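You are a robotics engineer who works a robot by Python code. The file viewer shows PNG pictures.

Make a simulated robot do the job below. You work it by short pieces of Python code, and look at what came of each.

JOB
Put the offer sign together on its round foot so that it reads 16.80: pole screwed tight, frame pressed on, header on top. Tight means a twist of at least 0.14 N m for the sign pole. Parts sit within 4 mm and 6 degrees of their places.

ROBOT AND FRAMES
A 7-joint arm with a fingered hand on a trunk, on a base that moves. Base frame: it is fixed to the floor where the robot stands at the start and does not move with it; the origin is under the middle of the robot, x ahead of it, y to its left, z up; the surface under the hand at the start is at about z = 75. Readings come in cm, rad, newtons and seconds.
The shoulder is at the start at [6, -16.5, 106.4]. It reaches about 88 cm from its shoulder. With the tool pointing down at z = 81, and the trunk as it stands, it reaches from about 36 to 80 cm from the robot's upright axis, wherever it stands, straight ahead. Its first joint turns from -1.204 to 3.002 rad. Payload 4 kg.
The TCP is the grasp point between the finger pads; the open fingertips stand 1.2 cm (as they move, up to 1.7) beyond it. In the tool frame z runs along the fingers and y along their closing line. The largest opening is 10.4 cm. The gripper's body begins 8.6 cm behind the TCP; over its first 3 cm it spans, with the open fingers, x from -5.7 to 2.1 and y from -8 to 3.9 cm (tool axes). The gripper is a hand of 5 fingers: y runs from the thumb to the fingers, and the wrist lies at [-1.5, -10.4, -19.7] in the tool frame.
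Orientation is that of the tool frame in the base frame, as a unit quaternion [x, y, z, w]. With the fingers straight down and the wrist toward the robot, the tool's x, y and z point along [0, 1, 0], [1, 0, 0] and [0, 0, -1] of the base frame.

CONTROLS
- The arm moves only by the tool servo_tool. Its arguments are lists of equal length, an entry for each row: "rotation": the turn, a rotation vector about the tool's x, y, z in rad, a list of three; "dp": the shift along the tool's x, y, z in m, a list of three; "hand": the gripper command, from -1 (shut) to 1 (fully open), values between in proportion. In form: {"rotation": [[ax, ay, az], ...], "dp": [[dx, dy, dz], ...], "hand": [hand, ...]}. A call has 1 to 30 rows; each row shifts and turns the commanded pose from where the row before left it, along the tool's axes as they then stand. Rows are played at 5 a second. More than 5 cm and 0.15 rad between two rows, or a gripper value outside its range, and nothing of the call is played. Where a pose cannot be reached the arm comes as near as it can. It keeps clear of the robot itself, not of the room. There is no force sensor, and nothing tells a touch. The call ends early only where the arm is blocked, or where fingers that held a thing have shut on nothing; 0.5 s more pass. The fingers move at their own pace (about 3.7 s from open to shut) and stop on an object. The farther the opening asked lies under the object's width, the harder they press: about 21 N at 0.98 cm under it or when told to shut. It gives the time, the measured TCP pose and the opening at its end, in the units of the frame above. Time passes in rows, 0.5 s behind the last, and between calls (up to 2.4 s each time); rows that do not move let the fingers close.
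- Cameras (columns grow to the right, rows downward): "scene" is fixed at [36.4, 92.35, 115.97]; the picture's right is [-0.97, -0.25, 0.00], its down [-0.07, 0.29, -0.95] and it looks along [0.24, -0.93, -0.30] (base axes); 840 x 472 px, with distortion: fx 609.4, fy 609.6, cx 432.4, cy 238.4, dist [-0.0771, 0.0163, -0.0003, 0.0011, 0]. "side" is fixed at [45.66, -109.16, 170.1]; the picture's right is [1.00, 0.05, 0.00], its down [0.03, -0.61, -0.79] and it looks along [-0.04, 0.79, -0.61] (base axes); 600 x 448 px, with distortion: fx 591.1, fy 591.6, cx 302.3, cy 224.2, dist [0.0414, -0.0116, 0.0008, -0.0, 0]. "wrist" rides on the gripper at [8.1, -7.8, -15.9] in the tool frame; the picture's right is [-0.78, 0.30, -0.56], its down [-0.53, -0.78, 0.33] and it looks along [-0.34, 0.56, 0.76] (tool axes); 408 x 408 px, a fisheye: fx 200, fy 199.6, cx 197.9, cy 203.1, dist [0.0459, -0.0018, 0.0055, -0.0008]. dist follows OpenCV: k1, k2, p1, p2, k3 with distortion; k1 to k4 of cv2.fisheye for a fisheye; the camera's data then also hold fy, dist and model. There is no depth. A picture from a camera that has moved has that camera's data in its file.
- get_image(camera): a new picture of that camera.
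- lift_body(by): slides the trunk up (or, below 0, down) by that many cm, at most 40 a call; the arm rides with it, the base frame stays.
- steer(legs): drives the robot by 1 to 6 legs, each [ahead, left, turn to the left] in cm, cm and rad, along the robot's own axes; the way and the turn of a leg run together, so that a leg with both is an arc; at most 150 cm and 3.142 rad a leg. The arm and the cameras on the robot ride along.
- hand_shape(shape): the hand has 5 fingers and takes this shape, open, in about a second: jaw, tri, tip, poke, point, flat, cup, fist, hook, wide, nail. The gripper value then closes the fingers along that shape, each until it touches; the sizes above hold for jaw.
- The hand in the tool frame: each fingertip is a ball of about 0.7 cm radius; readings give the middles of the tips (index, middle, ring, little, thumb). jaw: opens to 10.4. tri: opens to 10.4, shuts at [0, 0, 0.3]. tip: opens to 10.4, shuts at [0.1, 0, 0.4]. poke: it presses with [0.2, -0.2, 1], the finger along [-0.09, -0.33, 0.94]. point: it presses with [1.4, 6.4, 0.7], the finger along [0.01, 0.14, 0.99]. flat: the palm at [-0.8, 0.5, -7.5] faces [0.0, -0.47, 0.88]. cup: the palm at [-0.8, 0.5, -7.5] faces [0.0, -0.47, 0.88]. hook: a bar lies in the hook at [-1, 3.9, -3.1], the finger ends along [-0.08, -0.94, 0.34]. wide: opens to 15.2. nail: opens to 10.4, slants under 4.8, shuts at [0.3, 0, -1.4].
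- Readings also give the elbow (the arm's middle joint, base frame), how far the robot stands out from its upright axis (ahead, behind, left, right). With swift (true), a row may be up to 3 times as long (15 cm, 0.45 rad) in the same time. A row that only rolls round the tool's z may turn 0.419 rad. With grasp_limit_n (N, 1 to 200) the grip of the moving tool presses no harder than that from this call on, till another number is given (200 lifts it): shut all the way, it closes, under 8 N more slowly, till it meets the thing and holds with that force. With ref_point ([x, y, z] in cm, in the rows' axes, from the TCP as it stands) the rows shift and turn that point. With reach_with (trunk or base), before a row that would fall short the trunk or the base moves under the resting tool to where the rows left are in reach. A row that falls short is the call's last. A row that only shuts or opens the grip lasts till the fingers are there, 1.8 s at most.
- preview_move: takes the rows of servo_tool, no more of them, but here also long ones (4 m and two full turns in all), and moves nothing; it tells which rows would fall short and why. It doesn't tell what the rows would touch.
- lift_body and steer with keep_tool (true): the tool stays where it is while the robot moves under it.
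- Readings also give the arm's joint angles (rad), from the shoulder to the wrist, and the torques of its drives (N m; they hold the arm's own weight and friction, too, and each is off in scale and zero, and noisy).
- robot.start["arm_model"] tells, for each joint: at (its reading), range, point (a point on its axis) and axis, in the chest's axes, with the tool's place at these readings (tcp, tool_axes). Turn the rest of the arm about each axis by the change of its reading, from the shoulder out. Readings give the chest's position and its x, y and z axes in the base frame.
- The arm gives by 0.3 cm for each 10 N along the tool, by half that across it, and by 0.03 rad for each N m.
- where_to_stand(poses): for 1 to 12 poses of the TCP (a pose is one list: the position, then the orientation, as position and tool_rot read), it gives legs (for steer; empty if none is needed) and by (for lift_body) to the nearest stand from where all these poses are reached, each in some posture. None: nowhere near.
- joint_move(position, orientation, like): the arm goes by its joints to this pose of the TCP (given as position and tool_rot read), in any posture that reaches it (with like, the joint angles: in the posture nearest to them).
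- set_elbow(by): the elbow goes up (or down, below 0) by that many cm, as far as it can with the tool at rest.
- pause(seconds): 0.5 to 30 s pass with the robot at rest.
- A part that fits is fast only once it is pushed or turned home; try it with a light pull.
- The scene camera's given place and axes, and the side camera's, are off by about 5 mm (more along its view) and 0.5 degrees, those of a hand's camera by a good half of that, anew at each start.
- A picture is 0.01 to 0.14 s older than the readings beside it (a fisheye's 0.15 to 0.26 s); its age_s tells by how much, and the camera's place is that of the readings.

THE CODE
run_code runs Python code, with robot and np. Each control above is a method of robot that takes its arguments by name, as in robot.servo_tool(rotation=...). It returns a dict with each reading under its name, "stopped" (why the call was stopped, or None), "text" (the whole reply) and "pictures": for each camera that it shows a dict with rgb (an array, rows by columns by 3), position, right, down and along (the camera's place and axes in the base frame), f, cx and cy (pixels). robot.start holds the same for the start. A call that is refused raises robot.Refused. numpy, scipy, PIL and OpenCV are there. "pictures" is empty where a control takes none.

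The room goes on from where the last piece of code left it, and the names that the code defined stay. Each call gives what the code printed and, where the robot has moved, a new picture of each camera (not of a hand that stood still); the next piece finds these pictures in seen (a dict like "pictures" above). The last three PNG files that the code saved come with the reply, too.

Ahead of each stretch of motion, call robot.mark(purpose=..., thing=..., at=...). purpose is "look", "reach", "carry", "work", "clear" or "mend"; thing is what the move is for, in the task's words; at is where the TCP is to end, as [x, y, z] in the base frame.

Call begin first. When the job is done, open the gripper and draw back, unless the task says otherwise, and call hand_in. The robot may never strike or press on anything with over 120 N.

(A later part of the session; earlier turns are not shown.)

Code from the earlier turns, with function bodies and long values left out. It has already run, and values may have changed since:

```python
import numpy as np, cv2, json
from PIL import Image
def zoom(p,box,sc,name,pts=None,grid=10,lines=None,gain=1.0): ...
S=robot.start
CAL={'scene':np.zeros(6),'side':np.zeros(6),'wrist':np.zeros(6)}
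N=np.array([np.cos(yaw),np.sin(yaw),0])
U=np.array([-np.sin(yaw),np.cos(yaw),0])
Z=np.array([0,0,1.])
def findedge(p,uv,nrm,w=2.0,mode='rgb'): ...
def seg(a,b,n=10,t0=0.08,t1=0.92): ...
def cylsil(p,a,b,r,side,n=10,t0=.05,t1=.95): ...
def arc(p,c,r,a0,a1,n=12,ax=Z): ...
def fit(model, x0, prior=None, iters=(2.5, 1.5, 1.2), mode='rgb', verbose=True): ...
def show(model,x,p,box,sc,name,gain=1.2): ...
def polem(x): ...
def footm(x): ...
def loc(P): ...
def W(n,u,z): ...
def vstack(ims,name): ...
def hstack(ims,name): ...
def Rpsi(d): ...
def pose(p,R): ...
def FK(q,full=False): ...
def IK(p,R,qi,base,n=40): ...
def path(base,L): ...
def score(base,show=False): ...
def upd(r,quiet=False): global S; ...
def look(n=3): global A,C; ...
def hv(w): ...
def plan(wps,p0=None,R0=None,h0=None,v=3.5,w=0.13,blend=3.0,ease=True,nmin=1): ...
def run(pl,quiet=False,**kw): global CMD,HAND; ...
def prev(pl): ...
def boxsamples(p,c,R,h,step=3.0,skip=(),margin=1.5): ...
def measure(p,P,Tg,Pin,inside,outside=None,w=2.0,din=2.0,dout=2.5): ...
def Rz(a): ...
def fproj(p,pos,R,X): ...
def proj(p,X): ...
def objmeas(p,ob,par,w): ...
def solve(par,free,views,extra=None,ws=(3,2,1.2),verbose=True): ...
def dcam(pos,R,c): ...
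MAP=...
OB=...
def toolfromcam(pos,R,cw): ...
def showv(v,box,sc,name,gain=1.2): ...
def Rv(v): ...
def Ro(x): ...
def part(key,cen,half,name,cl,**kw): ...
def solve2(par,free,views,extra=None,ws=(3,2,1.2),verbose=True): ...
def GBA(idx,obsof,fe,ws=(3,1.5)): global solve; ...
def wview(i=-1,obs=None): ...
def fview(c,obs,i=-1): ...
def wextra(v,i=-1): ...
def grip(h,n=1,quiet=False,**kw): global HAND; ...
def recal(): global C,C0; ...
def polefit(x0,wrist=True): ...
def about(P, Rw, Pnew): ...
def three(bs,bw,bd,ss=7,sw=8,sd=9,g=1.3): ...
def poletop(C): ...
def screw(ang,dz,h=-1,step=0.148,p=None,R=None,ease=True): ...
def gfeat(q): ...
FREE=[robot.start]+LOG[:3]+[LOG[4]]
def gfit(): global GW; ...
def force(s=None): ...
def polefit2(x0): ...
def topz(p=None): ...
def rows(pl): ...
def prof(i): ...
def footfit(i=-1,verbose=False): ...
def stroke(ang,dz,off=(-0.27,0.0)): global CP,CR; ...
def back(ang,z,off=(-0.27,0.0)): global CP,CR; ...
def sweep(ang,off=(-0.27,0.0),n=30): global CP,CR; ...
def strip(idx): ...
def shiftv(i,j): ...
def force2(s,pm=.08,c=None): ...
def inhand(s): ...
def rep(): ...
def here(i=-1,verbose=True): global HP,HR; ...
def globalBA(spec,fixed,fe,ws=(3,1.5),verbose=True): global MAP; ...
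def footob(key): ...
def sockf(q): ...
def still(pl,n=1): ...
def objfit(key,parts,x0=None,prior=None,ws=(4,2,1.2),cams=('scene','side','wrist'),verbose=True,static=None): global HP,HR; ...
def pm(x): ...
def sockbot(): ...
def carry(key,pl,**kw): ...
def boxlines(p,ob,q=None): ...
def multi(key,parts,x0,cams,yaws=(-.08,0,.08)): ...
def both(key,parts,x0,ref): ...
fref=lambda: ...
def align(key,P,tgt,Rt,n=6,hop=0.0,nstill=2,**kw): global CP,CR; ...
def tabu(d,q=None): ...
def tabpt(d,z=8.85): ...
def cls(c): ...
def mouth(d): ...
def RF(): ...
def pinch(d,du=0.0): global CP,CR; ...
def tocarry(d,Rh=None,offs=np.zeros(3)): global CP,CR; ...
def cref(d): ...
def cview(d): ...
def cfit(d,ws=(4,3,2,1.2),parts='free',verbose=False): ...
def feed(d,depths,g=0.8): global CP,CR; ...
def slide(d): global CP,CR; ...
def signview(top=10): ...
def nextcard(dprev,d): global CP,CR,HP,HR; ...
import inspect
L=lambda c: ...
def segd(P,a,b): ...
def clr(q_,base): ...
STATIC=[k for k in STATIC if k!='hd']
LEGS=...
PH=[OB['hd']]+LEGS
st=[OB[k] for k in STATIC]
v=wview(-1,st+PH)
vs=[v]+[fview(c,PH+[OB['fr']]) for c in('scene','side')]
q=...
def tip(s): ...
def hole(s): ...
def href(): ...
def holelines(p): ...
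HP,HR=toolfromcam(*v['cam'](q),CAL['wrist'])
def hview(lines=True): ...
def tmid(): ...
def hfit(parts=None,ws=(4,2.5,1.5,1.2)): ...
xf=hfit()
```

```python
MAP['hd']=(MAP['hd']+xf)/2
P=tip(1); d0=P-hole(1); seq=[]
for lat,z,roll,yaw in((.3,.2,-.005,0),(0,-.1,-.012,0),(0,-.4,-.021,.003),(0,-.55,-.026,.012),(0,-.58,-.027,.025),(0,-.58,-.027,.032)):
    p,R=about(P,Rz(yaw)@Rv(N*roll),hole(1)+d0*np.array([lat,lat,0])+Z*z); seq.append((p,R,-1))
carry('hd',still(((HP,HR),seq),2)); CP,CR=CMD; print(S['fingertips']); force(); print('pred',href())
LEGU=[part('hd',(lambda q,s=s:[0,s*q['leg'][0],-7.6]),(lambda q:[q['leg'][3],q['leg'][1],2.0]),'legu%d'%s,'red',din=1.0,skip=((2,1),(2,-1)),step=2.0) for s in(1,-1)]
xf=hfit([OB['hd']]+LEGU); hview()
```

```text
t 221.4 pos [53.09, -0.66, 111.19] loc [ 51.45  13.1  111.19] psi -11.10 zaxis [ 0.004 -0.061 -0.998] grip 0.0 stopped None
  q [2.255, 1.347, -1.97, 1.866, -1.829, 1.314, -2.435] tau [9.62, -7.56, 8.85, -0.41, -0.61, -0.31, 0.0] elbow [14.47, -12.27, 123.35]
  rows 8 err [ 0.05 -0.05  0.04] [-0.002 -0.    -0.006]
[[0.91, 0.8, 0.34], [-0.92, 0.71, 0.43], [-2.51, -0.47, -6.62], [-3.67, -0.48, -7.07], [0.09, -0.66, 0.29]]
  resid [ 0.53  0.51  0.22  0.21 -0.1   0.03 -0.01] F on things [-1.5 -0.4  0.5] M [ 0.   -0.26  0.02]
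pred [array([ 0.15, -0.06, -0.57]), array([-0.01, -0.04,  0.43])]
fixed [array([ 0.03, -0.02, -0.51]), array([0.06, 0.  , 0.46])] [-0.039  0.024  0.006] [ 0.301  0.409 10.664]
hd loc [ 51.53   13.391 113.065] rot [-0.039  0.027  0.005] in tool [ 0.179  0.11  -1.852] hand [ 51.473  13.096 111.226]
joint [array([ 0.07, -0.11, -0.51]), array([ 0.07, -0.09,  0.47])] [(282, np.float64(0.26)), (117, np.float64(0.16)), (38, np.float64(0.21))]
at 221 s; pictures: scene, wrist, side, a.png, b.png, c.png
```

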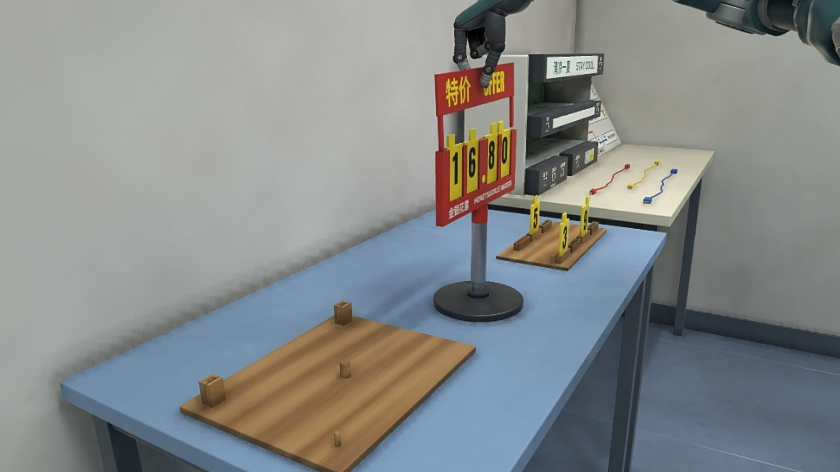

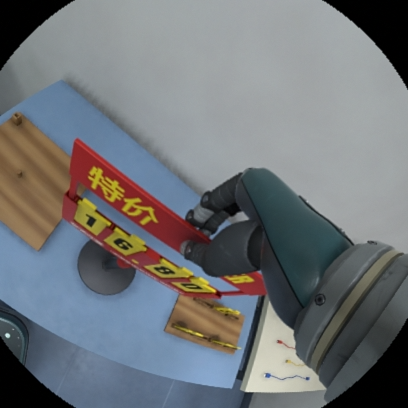

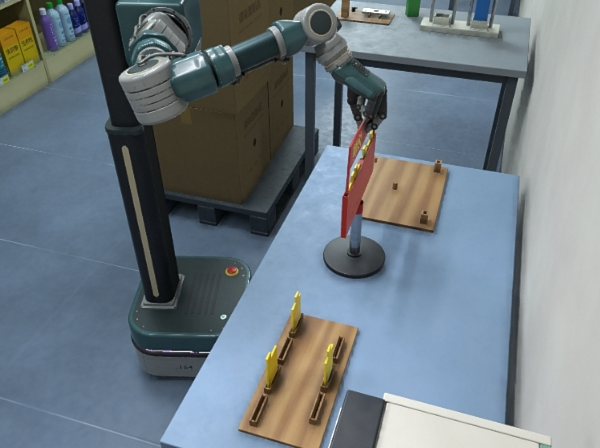

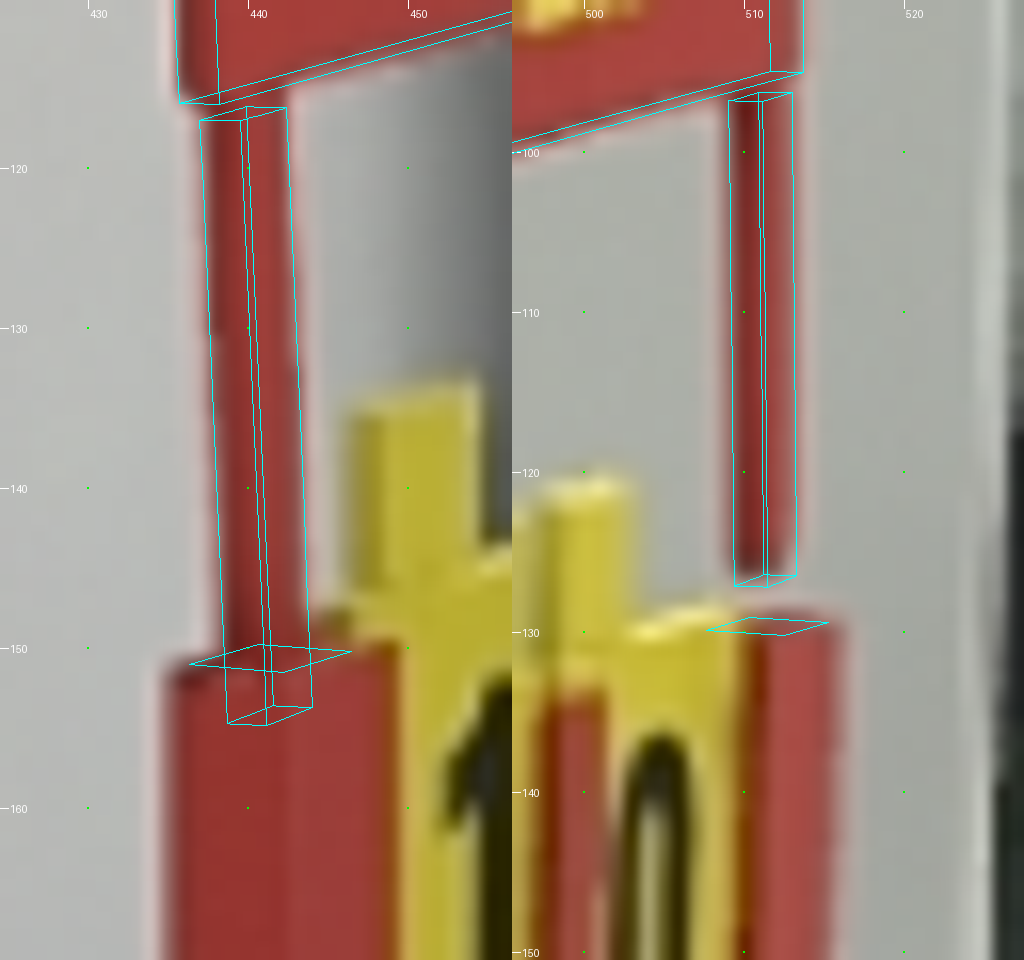

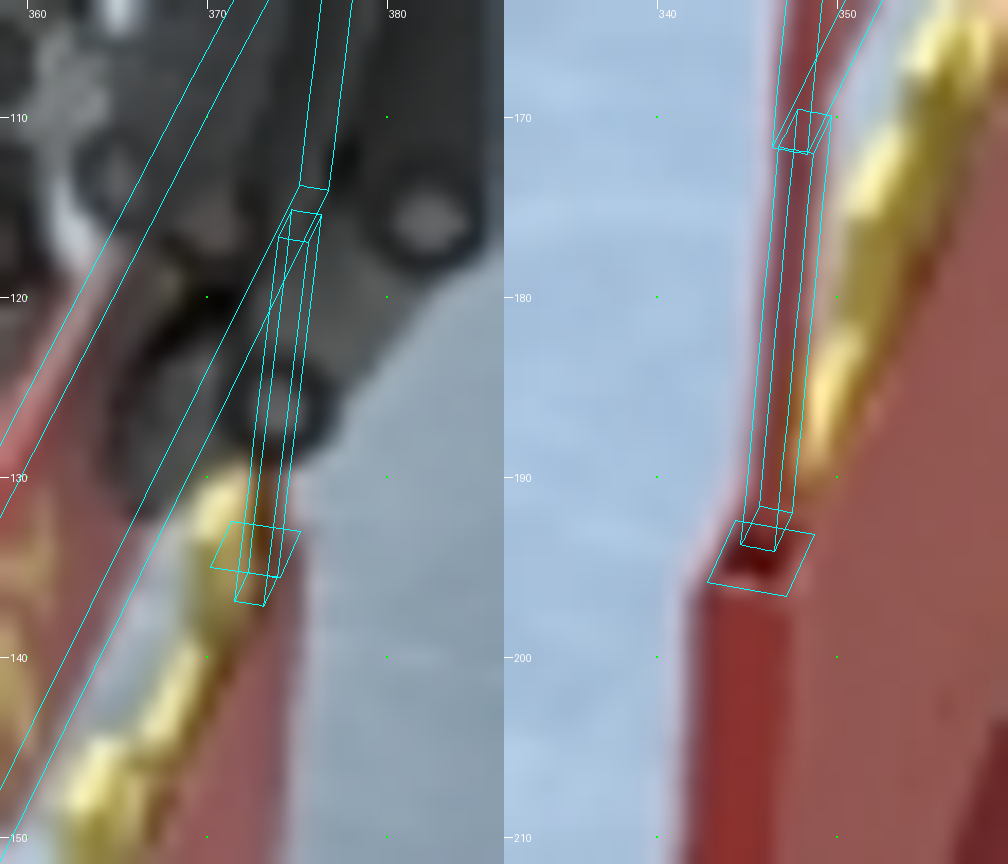

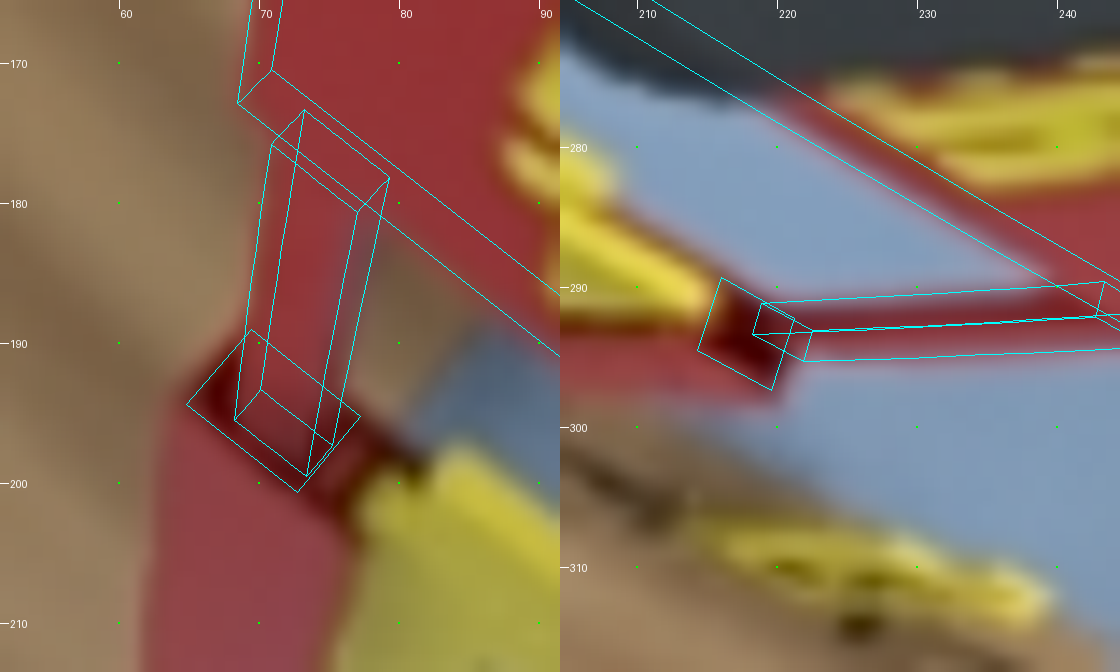

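```python
MAP['hd']=(MAP['hd']+xf)/2
P=tip(1); d0=P-hole(1); seq=[]
for lat,z,roll,pit in((.6,-.52,.008,0),(.3,-.53,.018,0),(.2,-.56,.029,0),(0,-.7,.038,-.005),(0,-1.05,.039,-.017),(0,-1.5,.039,-.025)):
    p,R=about(P,Rv(U*pit)@Rv(N*roll),hole(1)+d0*np.array([lat,lat,0])+Z*z); seq.append((p,R,-1))
carry('hd',still(((HP,HR),seq),1)); CP,CR=CMD; print(S['fingertips']); force(); print('pred',href())
LEGU=[part('hd',(lambda q,s=s:[0,s*q['leg'][0],-7.1]),(lambda q:[q['leg'][3],q['leg'][1],1.5]),'legu%d'%s,'red',din=1.0,skip=((2,1),(2,-1)),step=2.0) for s in(1,-1)]
xf=hfit([OB['hd']]+LEGU); hview()
```

```text
t 223.2 pos [52.72, -0.71, 109.71] loc [ 51.11  12.96 109.71] psi -11.10 zaxis [ 0.04  -0.029 -0.999] grip 0.0 stopped None
  q [2.231, 1.403, -1.972, 1.906, -1.857, 1.255, -2.416] tau [8.57, -7.57, 8.95, -0.4, -0.55, -0.39, -0.07] elbow [12.77, -12.63, 122.6]
  rows 7 err [-0.05  0.17 -0.04] [ 0.002  0.    -0.001]
[[0.91, 0.8, 0.34], [-0.92, 0.71, 0.43], [-2.51, -0.47, -6.62], [-3.67, -0.48, -7.07], [0.09, -0.66, 0.29]]
  resid [ 0.07  0.44  0.3  -0.01 -0.04 -0.06 -0.05] F on things [-0.7 -0.6  0.3] M [ 0.09 -0.15  0.12]
pred [array([-0.09,  0.17, -1.51]), array([-0.1 ,  0.17, -1.57])]
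fixed [array([ 0.03,  0.04, -1.69]), array([-0.01,  0.04, -1.46])] [-0.01  -0.008  0.003] [-0.082  0.145  9.123]
hd loc [ 51.138  13.155 111.53 ] rot [-0.01  -0.005  0.002] in tool [ 0.172  0.1   -1.811] hand [ 51.135  12.941 109.721]
joint [array([ 0.06, -0.02, -1.69]), array([-0.03, -0.02, -1.45])] [(281, np.float64(0.28)), (101, np.float64(0.21)), (34, np.float64(0.22))]
at 223 s; pictures: scene, wrist, side, a.png, b.png, c.png
```

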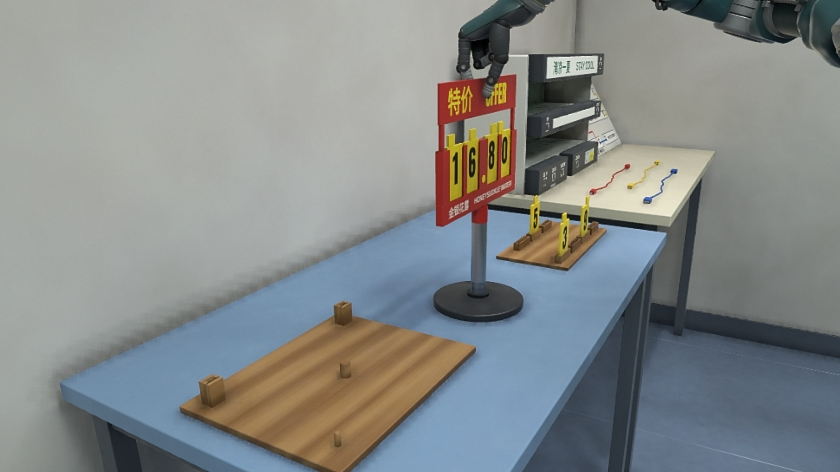

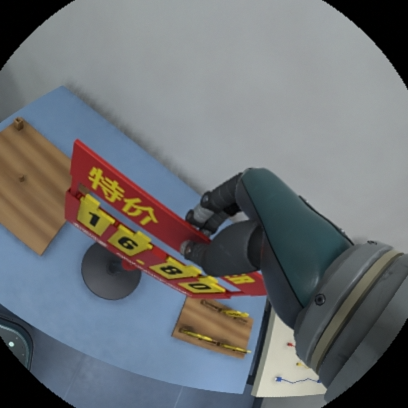

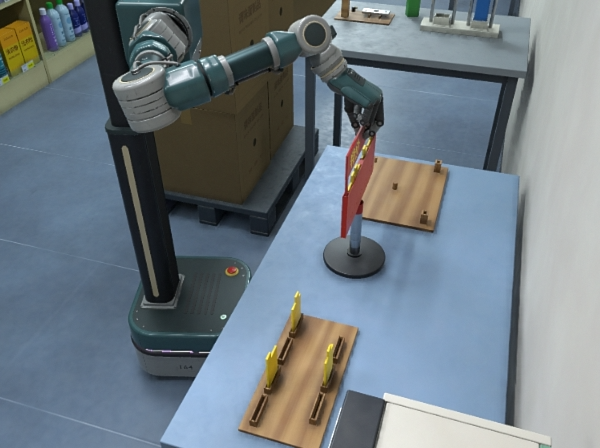

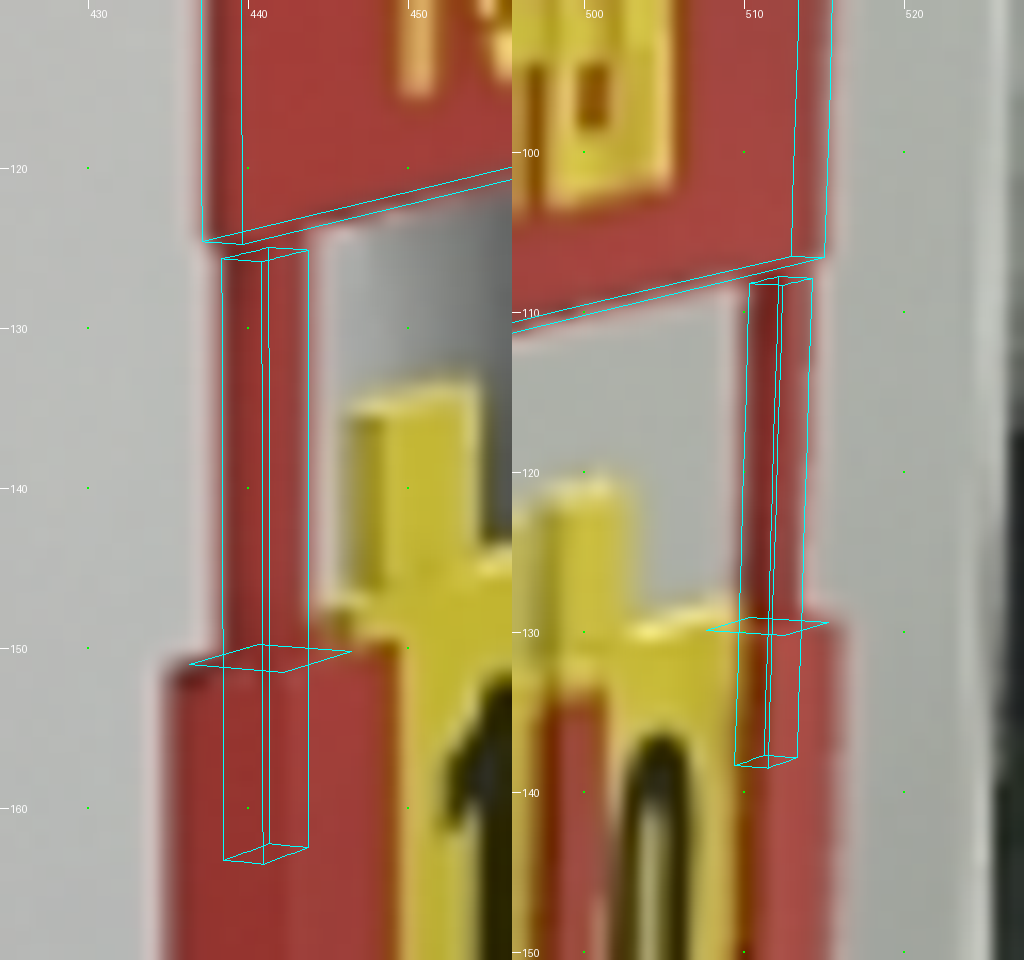

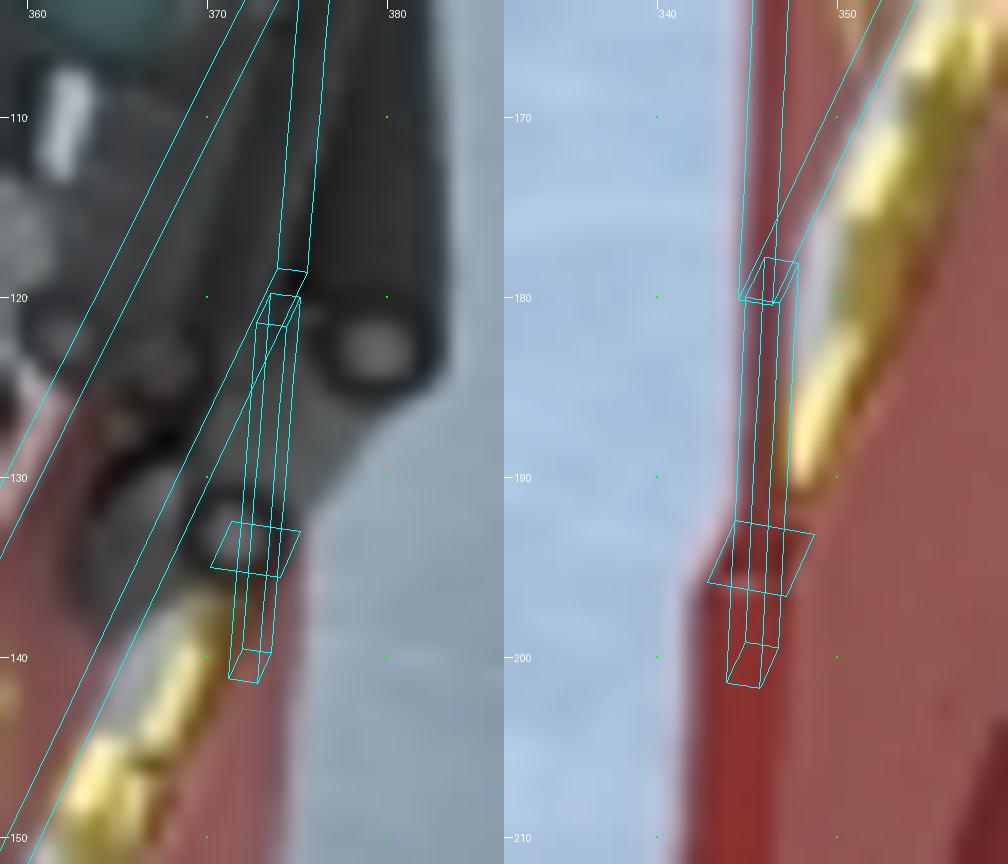

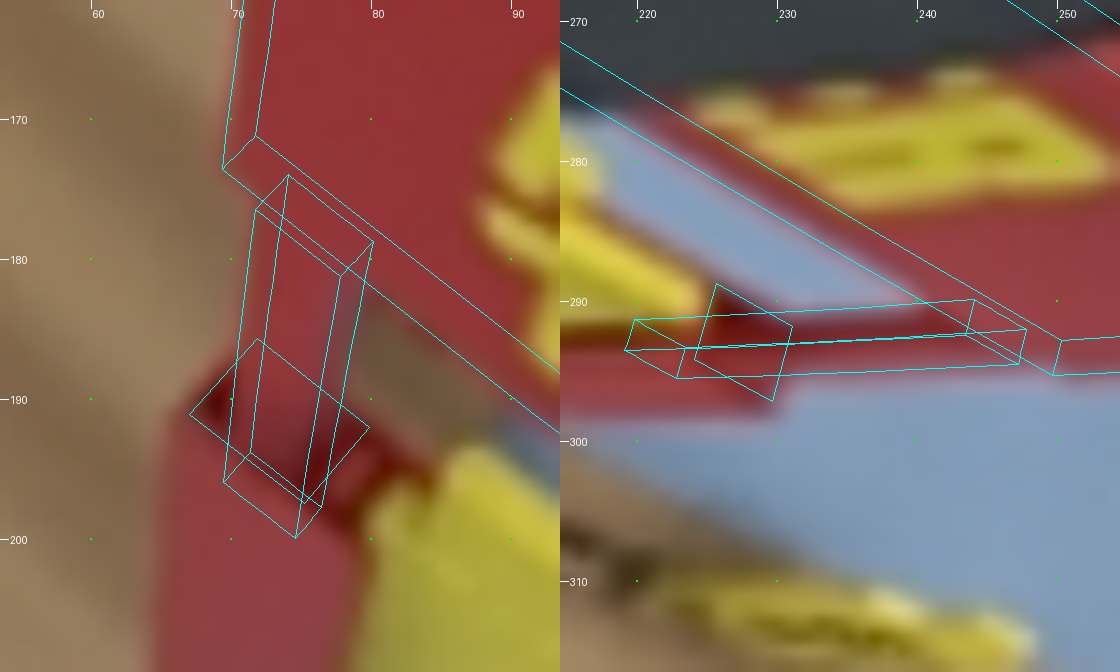

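```python
FREE.append(S); gfit()
robot.mark(purpose='work',thing='header',at=[float(a) for a in HP-Z*1.55])
P=tmid(); seq=[]
for t,z in((.4,.4),(.8,.85),(1,1.2),(1,1.42),(1,1.55)):
    p,R=about(P,Rv(N*0.008*t),P-Z*z+N*0.03*t); seq.append((p,R,-1))
carry('hd',still(((HP,HR),seq),1)); CP,CR=CMD; print(S['fingertips']); force(); print('pred',href())
LEGU=[part('hd',(lambda q,s=s:[0,s*q['leg'][0],-6.5]),(lambda q:[q['leg'][3],q['leg'][1],.9]),'legu%d'%s,'red',din=1.0,skip=((2,1),(2,-1)),step=2.0) for s in(1,-1)]
xf=hfit([OB['hd']]+LEGU,ws=(5,3,2,1.2)); signview(10)
```

```text
t 224.5 pos [52.82, -0.75, 108.19] loc [ 51.21  12.95 108.19] psi -11.02 zaxis [ 0.044 -0.018 -0.999] grip 0.0 stopped None
  q [2.201, 1.419, -1.981, 1.915, -1.874, 1.216, -2.405] tau [8.05, -8.06, 9.01, -0.16, -0.61, -0.34, 0.0] elbow [12.5, -12.65, 121.88]
  rows 6 err [0.07 0.06 0.02] [ 0.005 -0.002  0.   ]
[[0.91, 0.8, 0.34], [-0.92, 0.71, 0.43], [-2.51, -0.47, -6.62], [-3.67, -0.48, -7.07], [0.09, -0.66, 0.29]]
  resid [-0.41 -0.32  0.26  0.1  -0.07  0.02  0.04] F on things [0.4 0.6 0. ] M [-0.15  0.04 -0.14]
pred [array([ 0.14,  0.1 , -3.05]), array([ 0.06,  0.1 , -3.14])]
fixed [array([ 0.06, -0.02, -3.04]), array([ 0.05, -0.02, -3.02])] [-0.001 -0.003  0.005] [ 0.022 -0.015  7.67 ]
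hd loc [ 51.254  13.032 110.081] rot [-0.     0.006  0.004] in tool [ 0.191  0.115 -1.852] hand [ 51.242  12.821 108.228]
joint [array([ 0.04, -0.04, -3.01]), array([-0.  , -0.04, -3.02])] [(273, np.float64(0.29)), (86, np.float64(0.28)), (23, np.float64(0.29))]
at 224 s; pictures: scene, wrist, side, a.png, b.png
```

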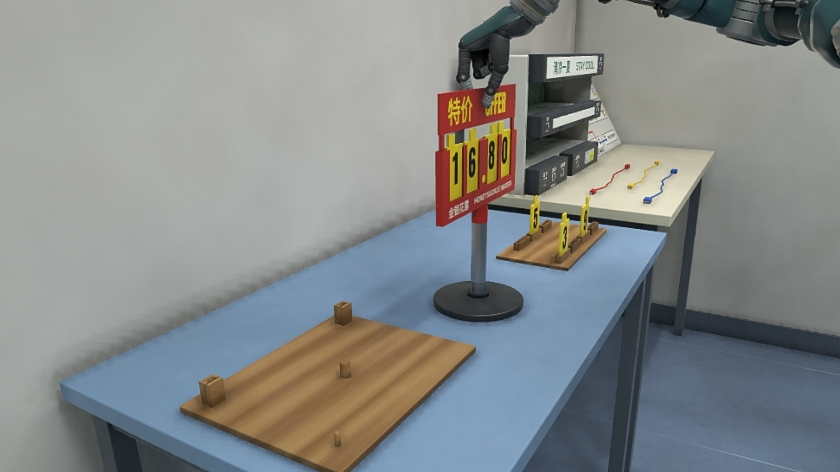

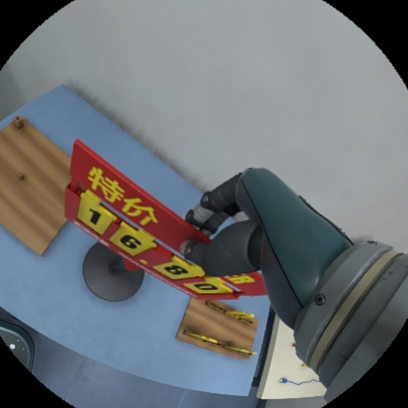

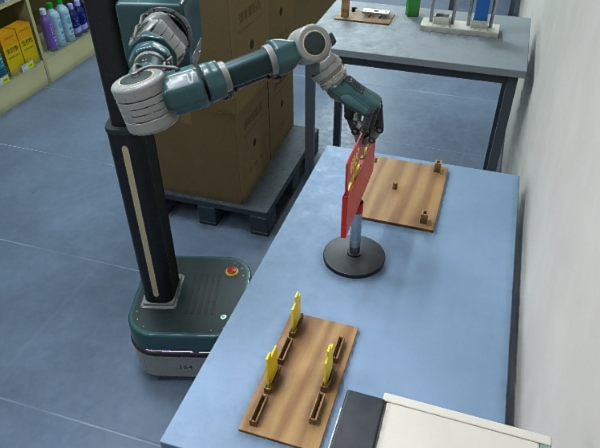

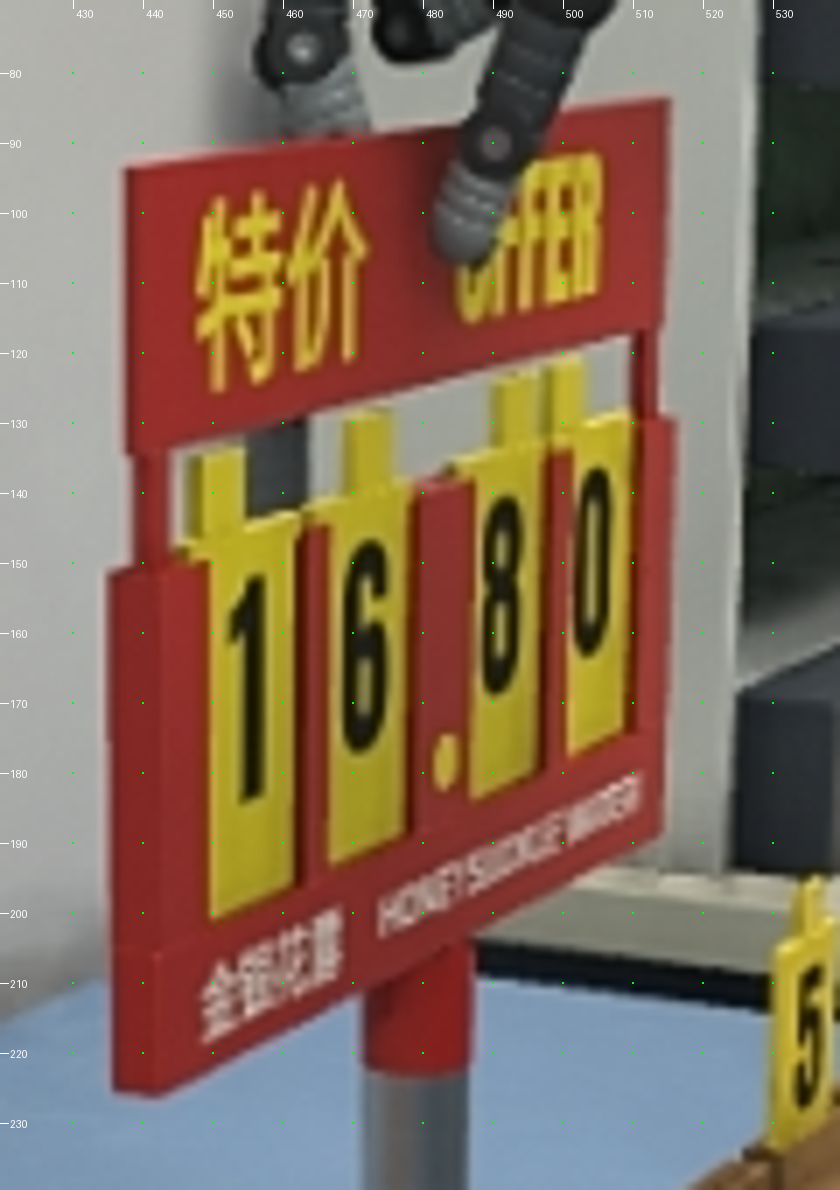

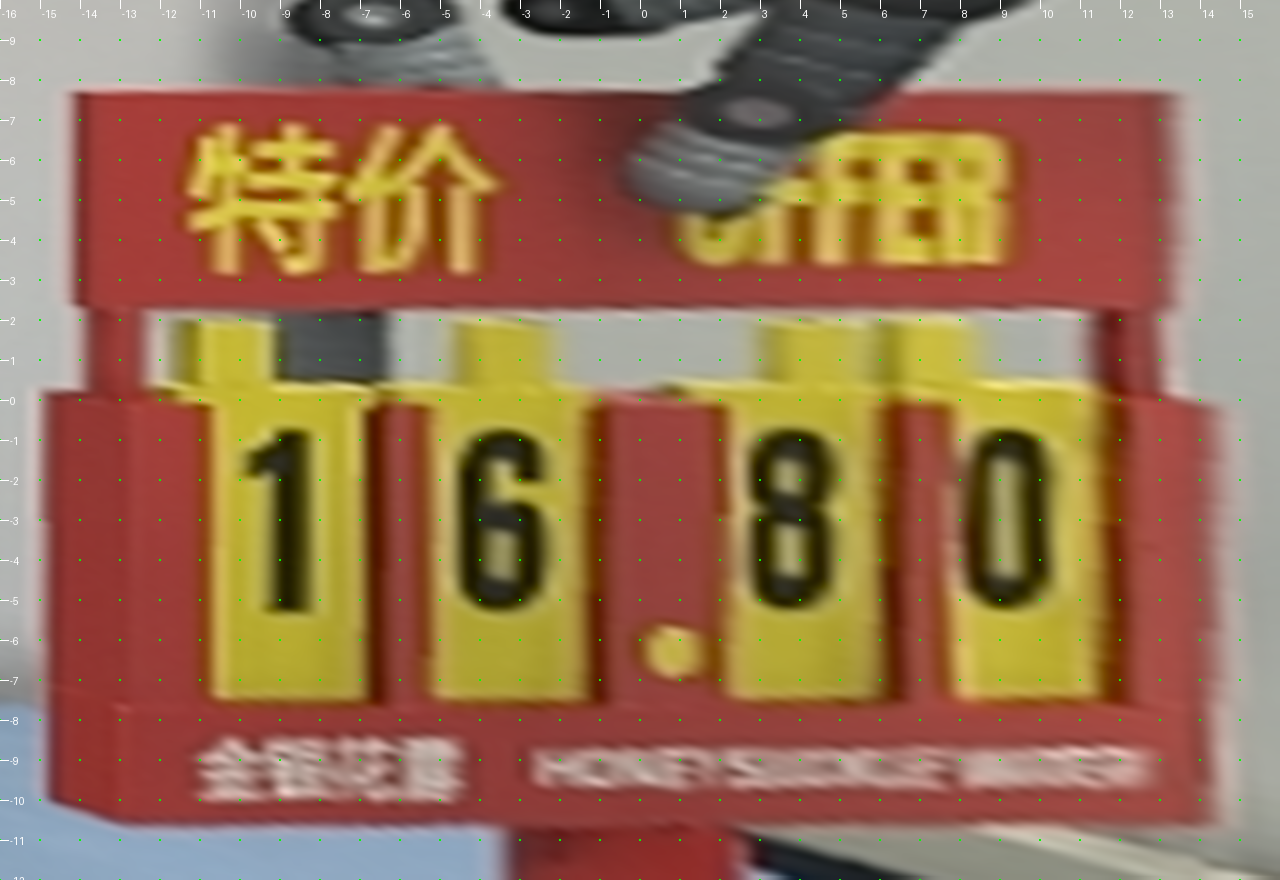

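```python
x_before=xf.copy()
seq=[(HP-Z*z,HR,-1) for z in(.15,.3,.4)]
run(still(((HP,HR),seq),1)); CP,CR=CMD; look(); print(S['fingertips']); force()
xf=hfit([OB['hd']]+LEGU,ws=(4,3,2,1.2)); print('moved',loc(xf[:3]-x_before[:3])); signview(10)
```

```text
t 225.3 pos [52.8, -0.9, 108.17] loc [ 51.23  12.8  108.17] psi -11.11 zaxis [ 0.049 -0.019 -0.999] grip 0.04 stopped None
  q [2.196, 1.421, -1.981, 1.915, -1.88, 1.21, -2.403] tau [5.09, -6.61, 6.1, 0.15, -0.14, 0.21, -0.15] elbow [12.63, -12.75, 121.6]
  rows 4 err [-0.01 -0.02  0.34] [ 0.    -0.005 -0.002]
[[0.91, 0.8, 0.34], [-0.88, 0.63, 0.36], [-2.51, -0.47, -6.62], [-3.67, -0.48, -7.07], [0.09, -0.66, 0.29]]
  resid [-3.37  1.08 -2.67  0.39  0.4   0.57 -0.11] F on things [-0.3 -0.3 -6.7] M [ 0.03 -0.09  0.09]
fixed [array([ 0.05, -0.03, -3.04]), array([ 0.05, -0.03, -3.03])] [-0.001 -0.002  0.005] [ 0.028 -0.017  7.666]
hd loc [ 51.215  13.048 110.07 ] rot [-0.001 -0.     0.005] in tool [ 0.182  0.109 -1.906] hand [ 51.216  12.847 108.163]
joint [array([ 0.05, -0.03, -3.04]), array([ 0.03, -0.03, -3.02])] [(274, np.float64(0.27)), (82, np.float64(0.18)), (25, np.float64(0.33))]
moved [ 0.007 -0.002 -0.004]
at 225 s; pictures: scene, wrist, side, a.png, b.png
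```

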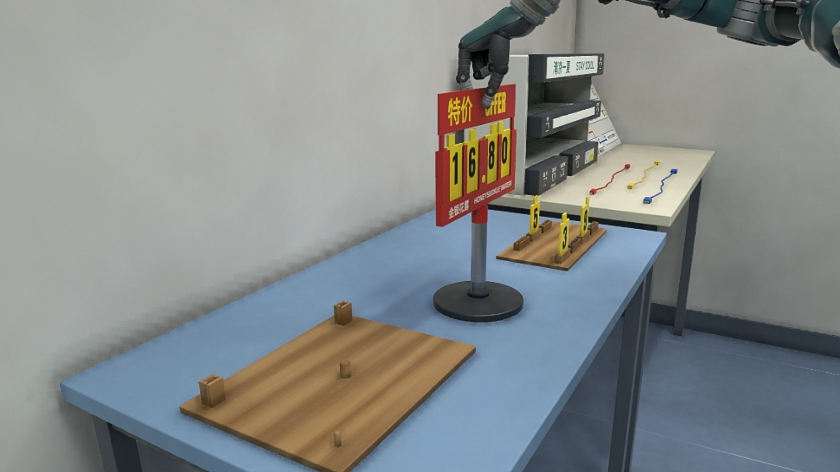

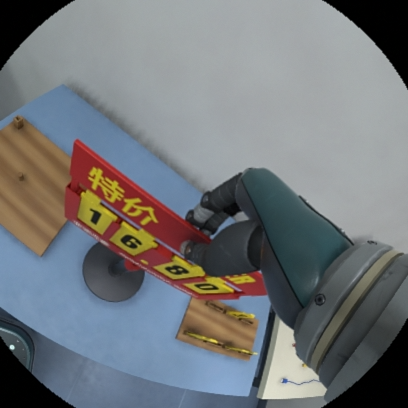

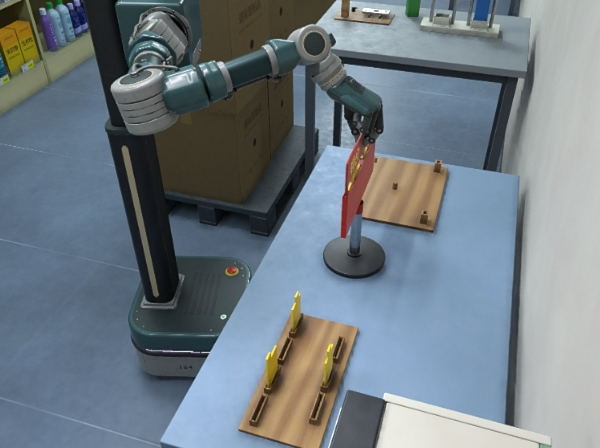

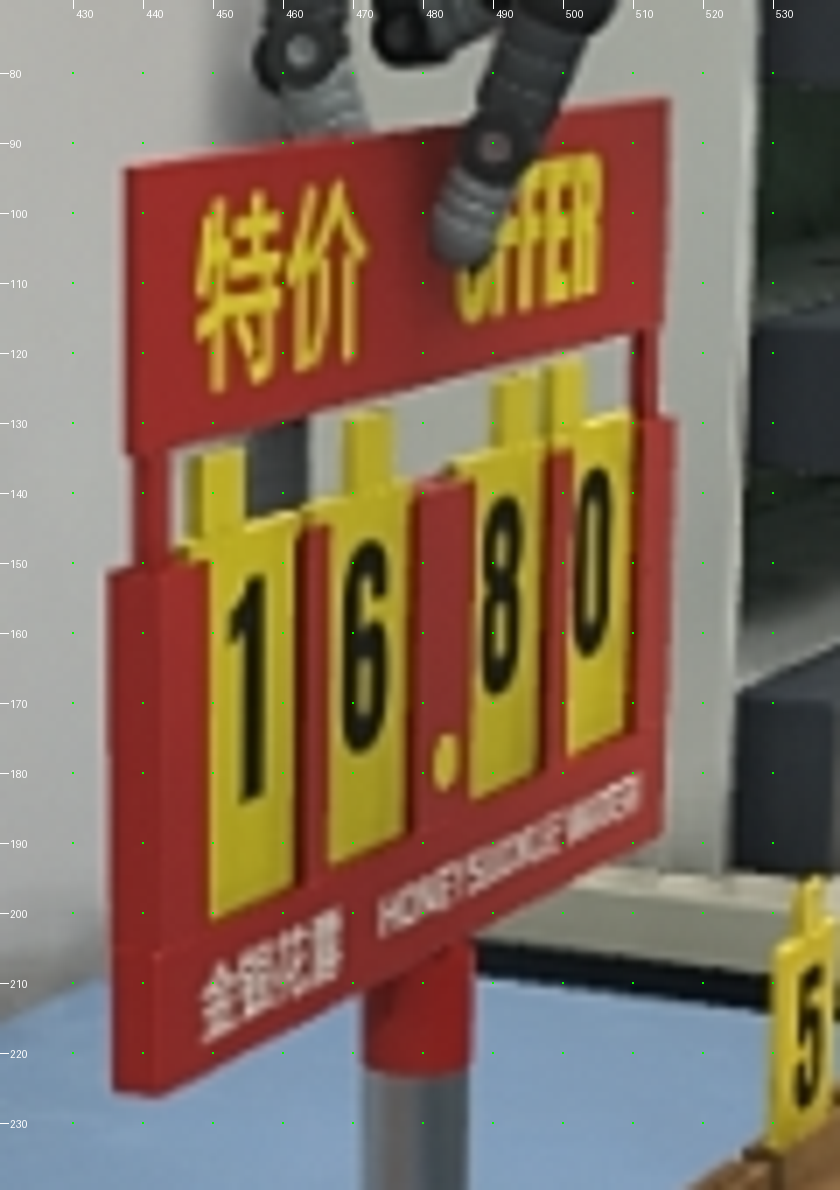

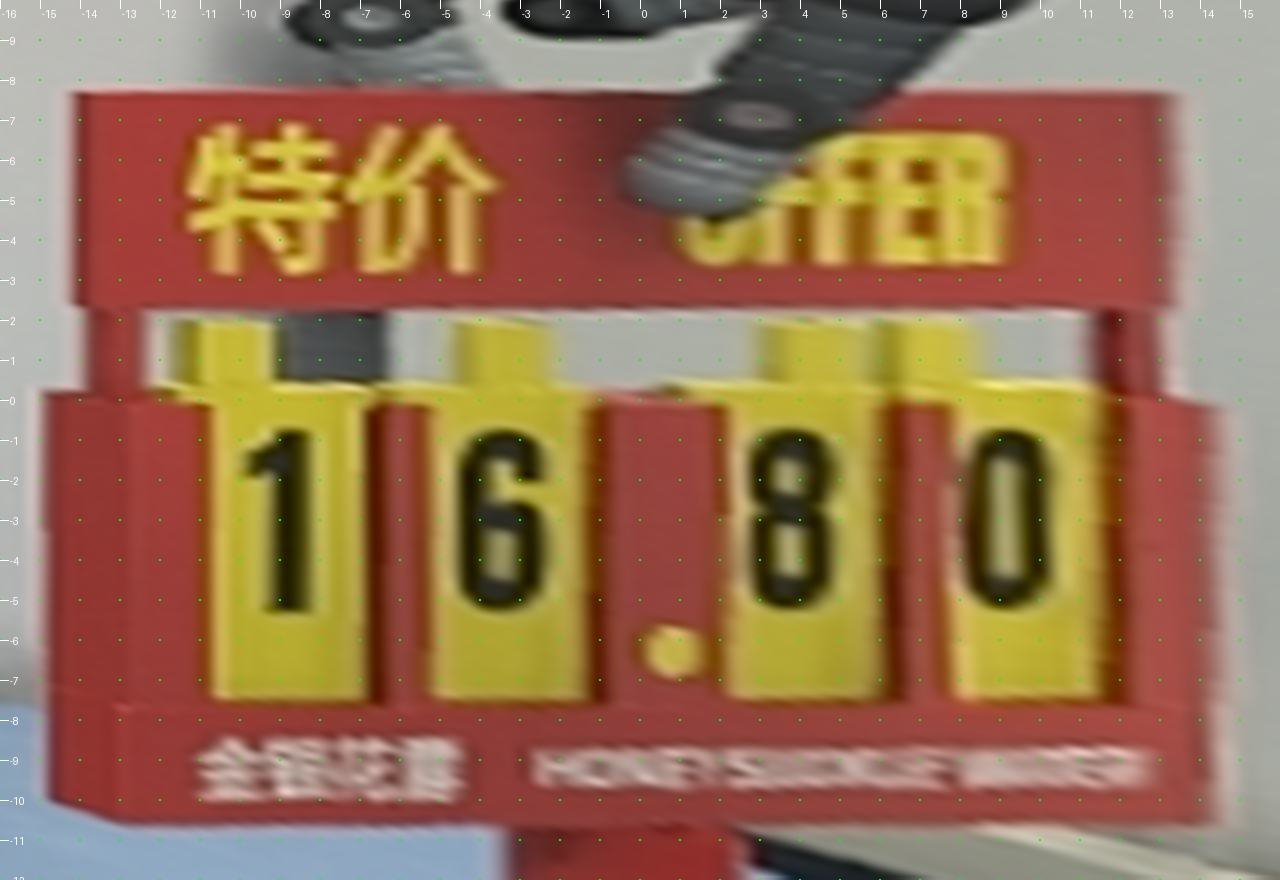

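```python
seq=[(HP-Z*z,HR,-1) for z in(.2,.4,.5)]
run(still(((HP,HR),seq),1)); CP,CR=CMD; look(); print(S['fingertips']); force()
xf=hfit([OB['hd']]+LEGU,ws=(4,3,2,1.2)); print('moved',loc(xf[:3]-x_before[:3])); signview(10)
```

```text
t 226.2 pos [52.93, -0.95, 107.94] loc [ 51.37  12.78 107.94] psi -10.94 zaxis [ 0.052 -0.022 -0.998] grip 0.06 stopped None
  q [2.189, 1.419, -1.981, 1.913, -1.885, 1.203, -2.405] tau [2.3, -6.36, 3.42, 0.11, 0.22, 0.8, -0.2] elbow [12.58, -13.05, 121.53]
  rows 4 err [ 0.13 -0.1   0.28] [-0.003 -0.004  0.001]
[[0.81, 0.78, 0.32], [-0.84, 0.54, 0.27], [-2.51, -0.47, -6.62], [-3.67, -0.48, -7.07], [0.09, -0.66, 0.29]]
  resid [-6.2   1.25 -5.36  0.34  0.76  1.16 -0.16] F on things [  1.   -0.1 -12.6] M [-0.02  0.2   0.02]
fixed [array([ 0.03,  0.  , -3.04]), array([ 0.02,  0.  , -3.02])] [-0.001  0.003  0.005] [0.059 0.014 7.666]
hd loc [ 51.26   13.056 110.07 ] rot [-0.002  0.004  0.005] in tool [ 0.13   0.092 -2.053] hand [ 51.291  12.905 108.017]
joint [array([ 0.04, -0.03, -3.04]), array([ 0.03, -0.03, -3.01])] [(273, np.float64(0.27)), (85, np.float64(0.19)), (23, np.float64(0.22))]
moved [ 0.037  0.029 -0.003]
at 226 s; pictures: scene, wrist, side, a.png, b.png
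```

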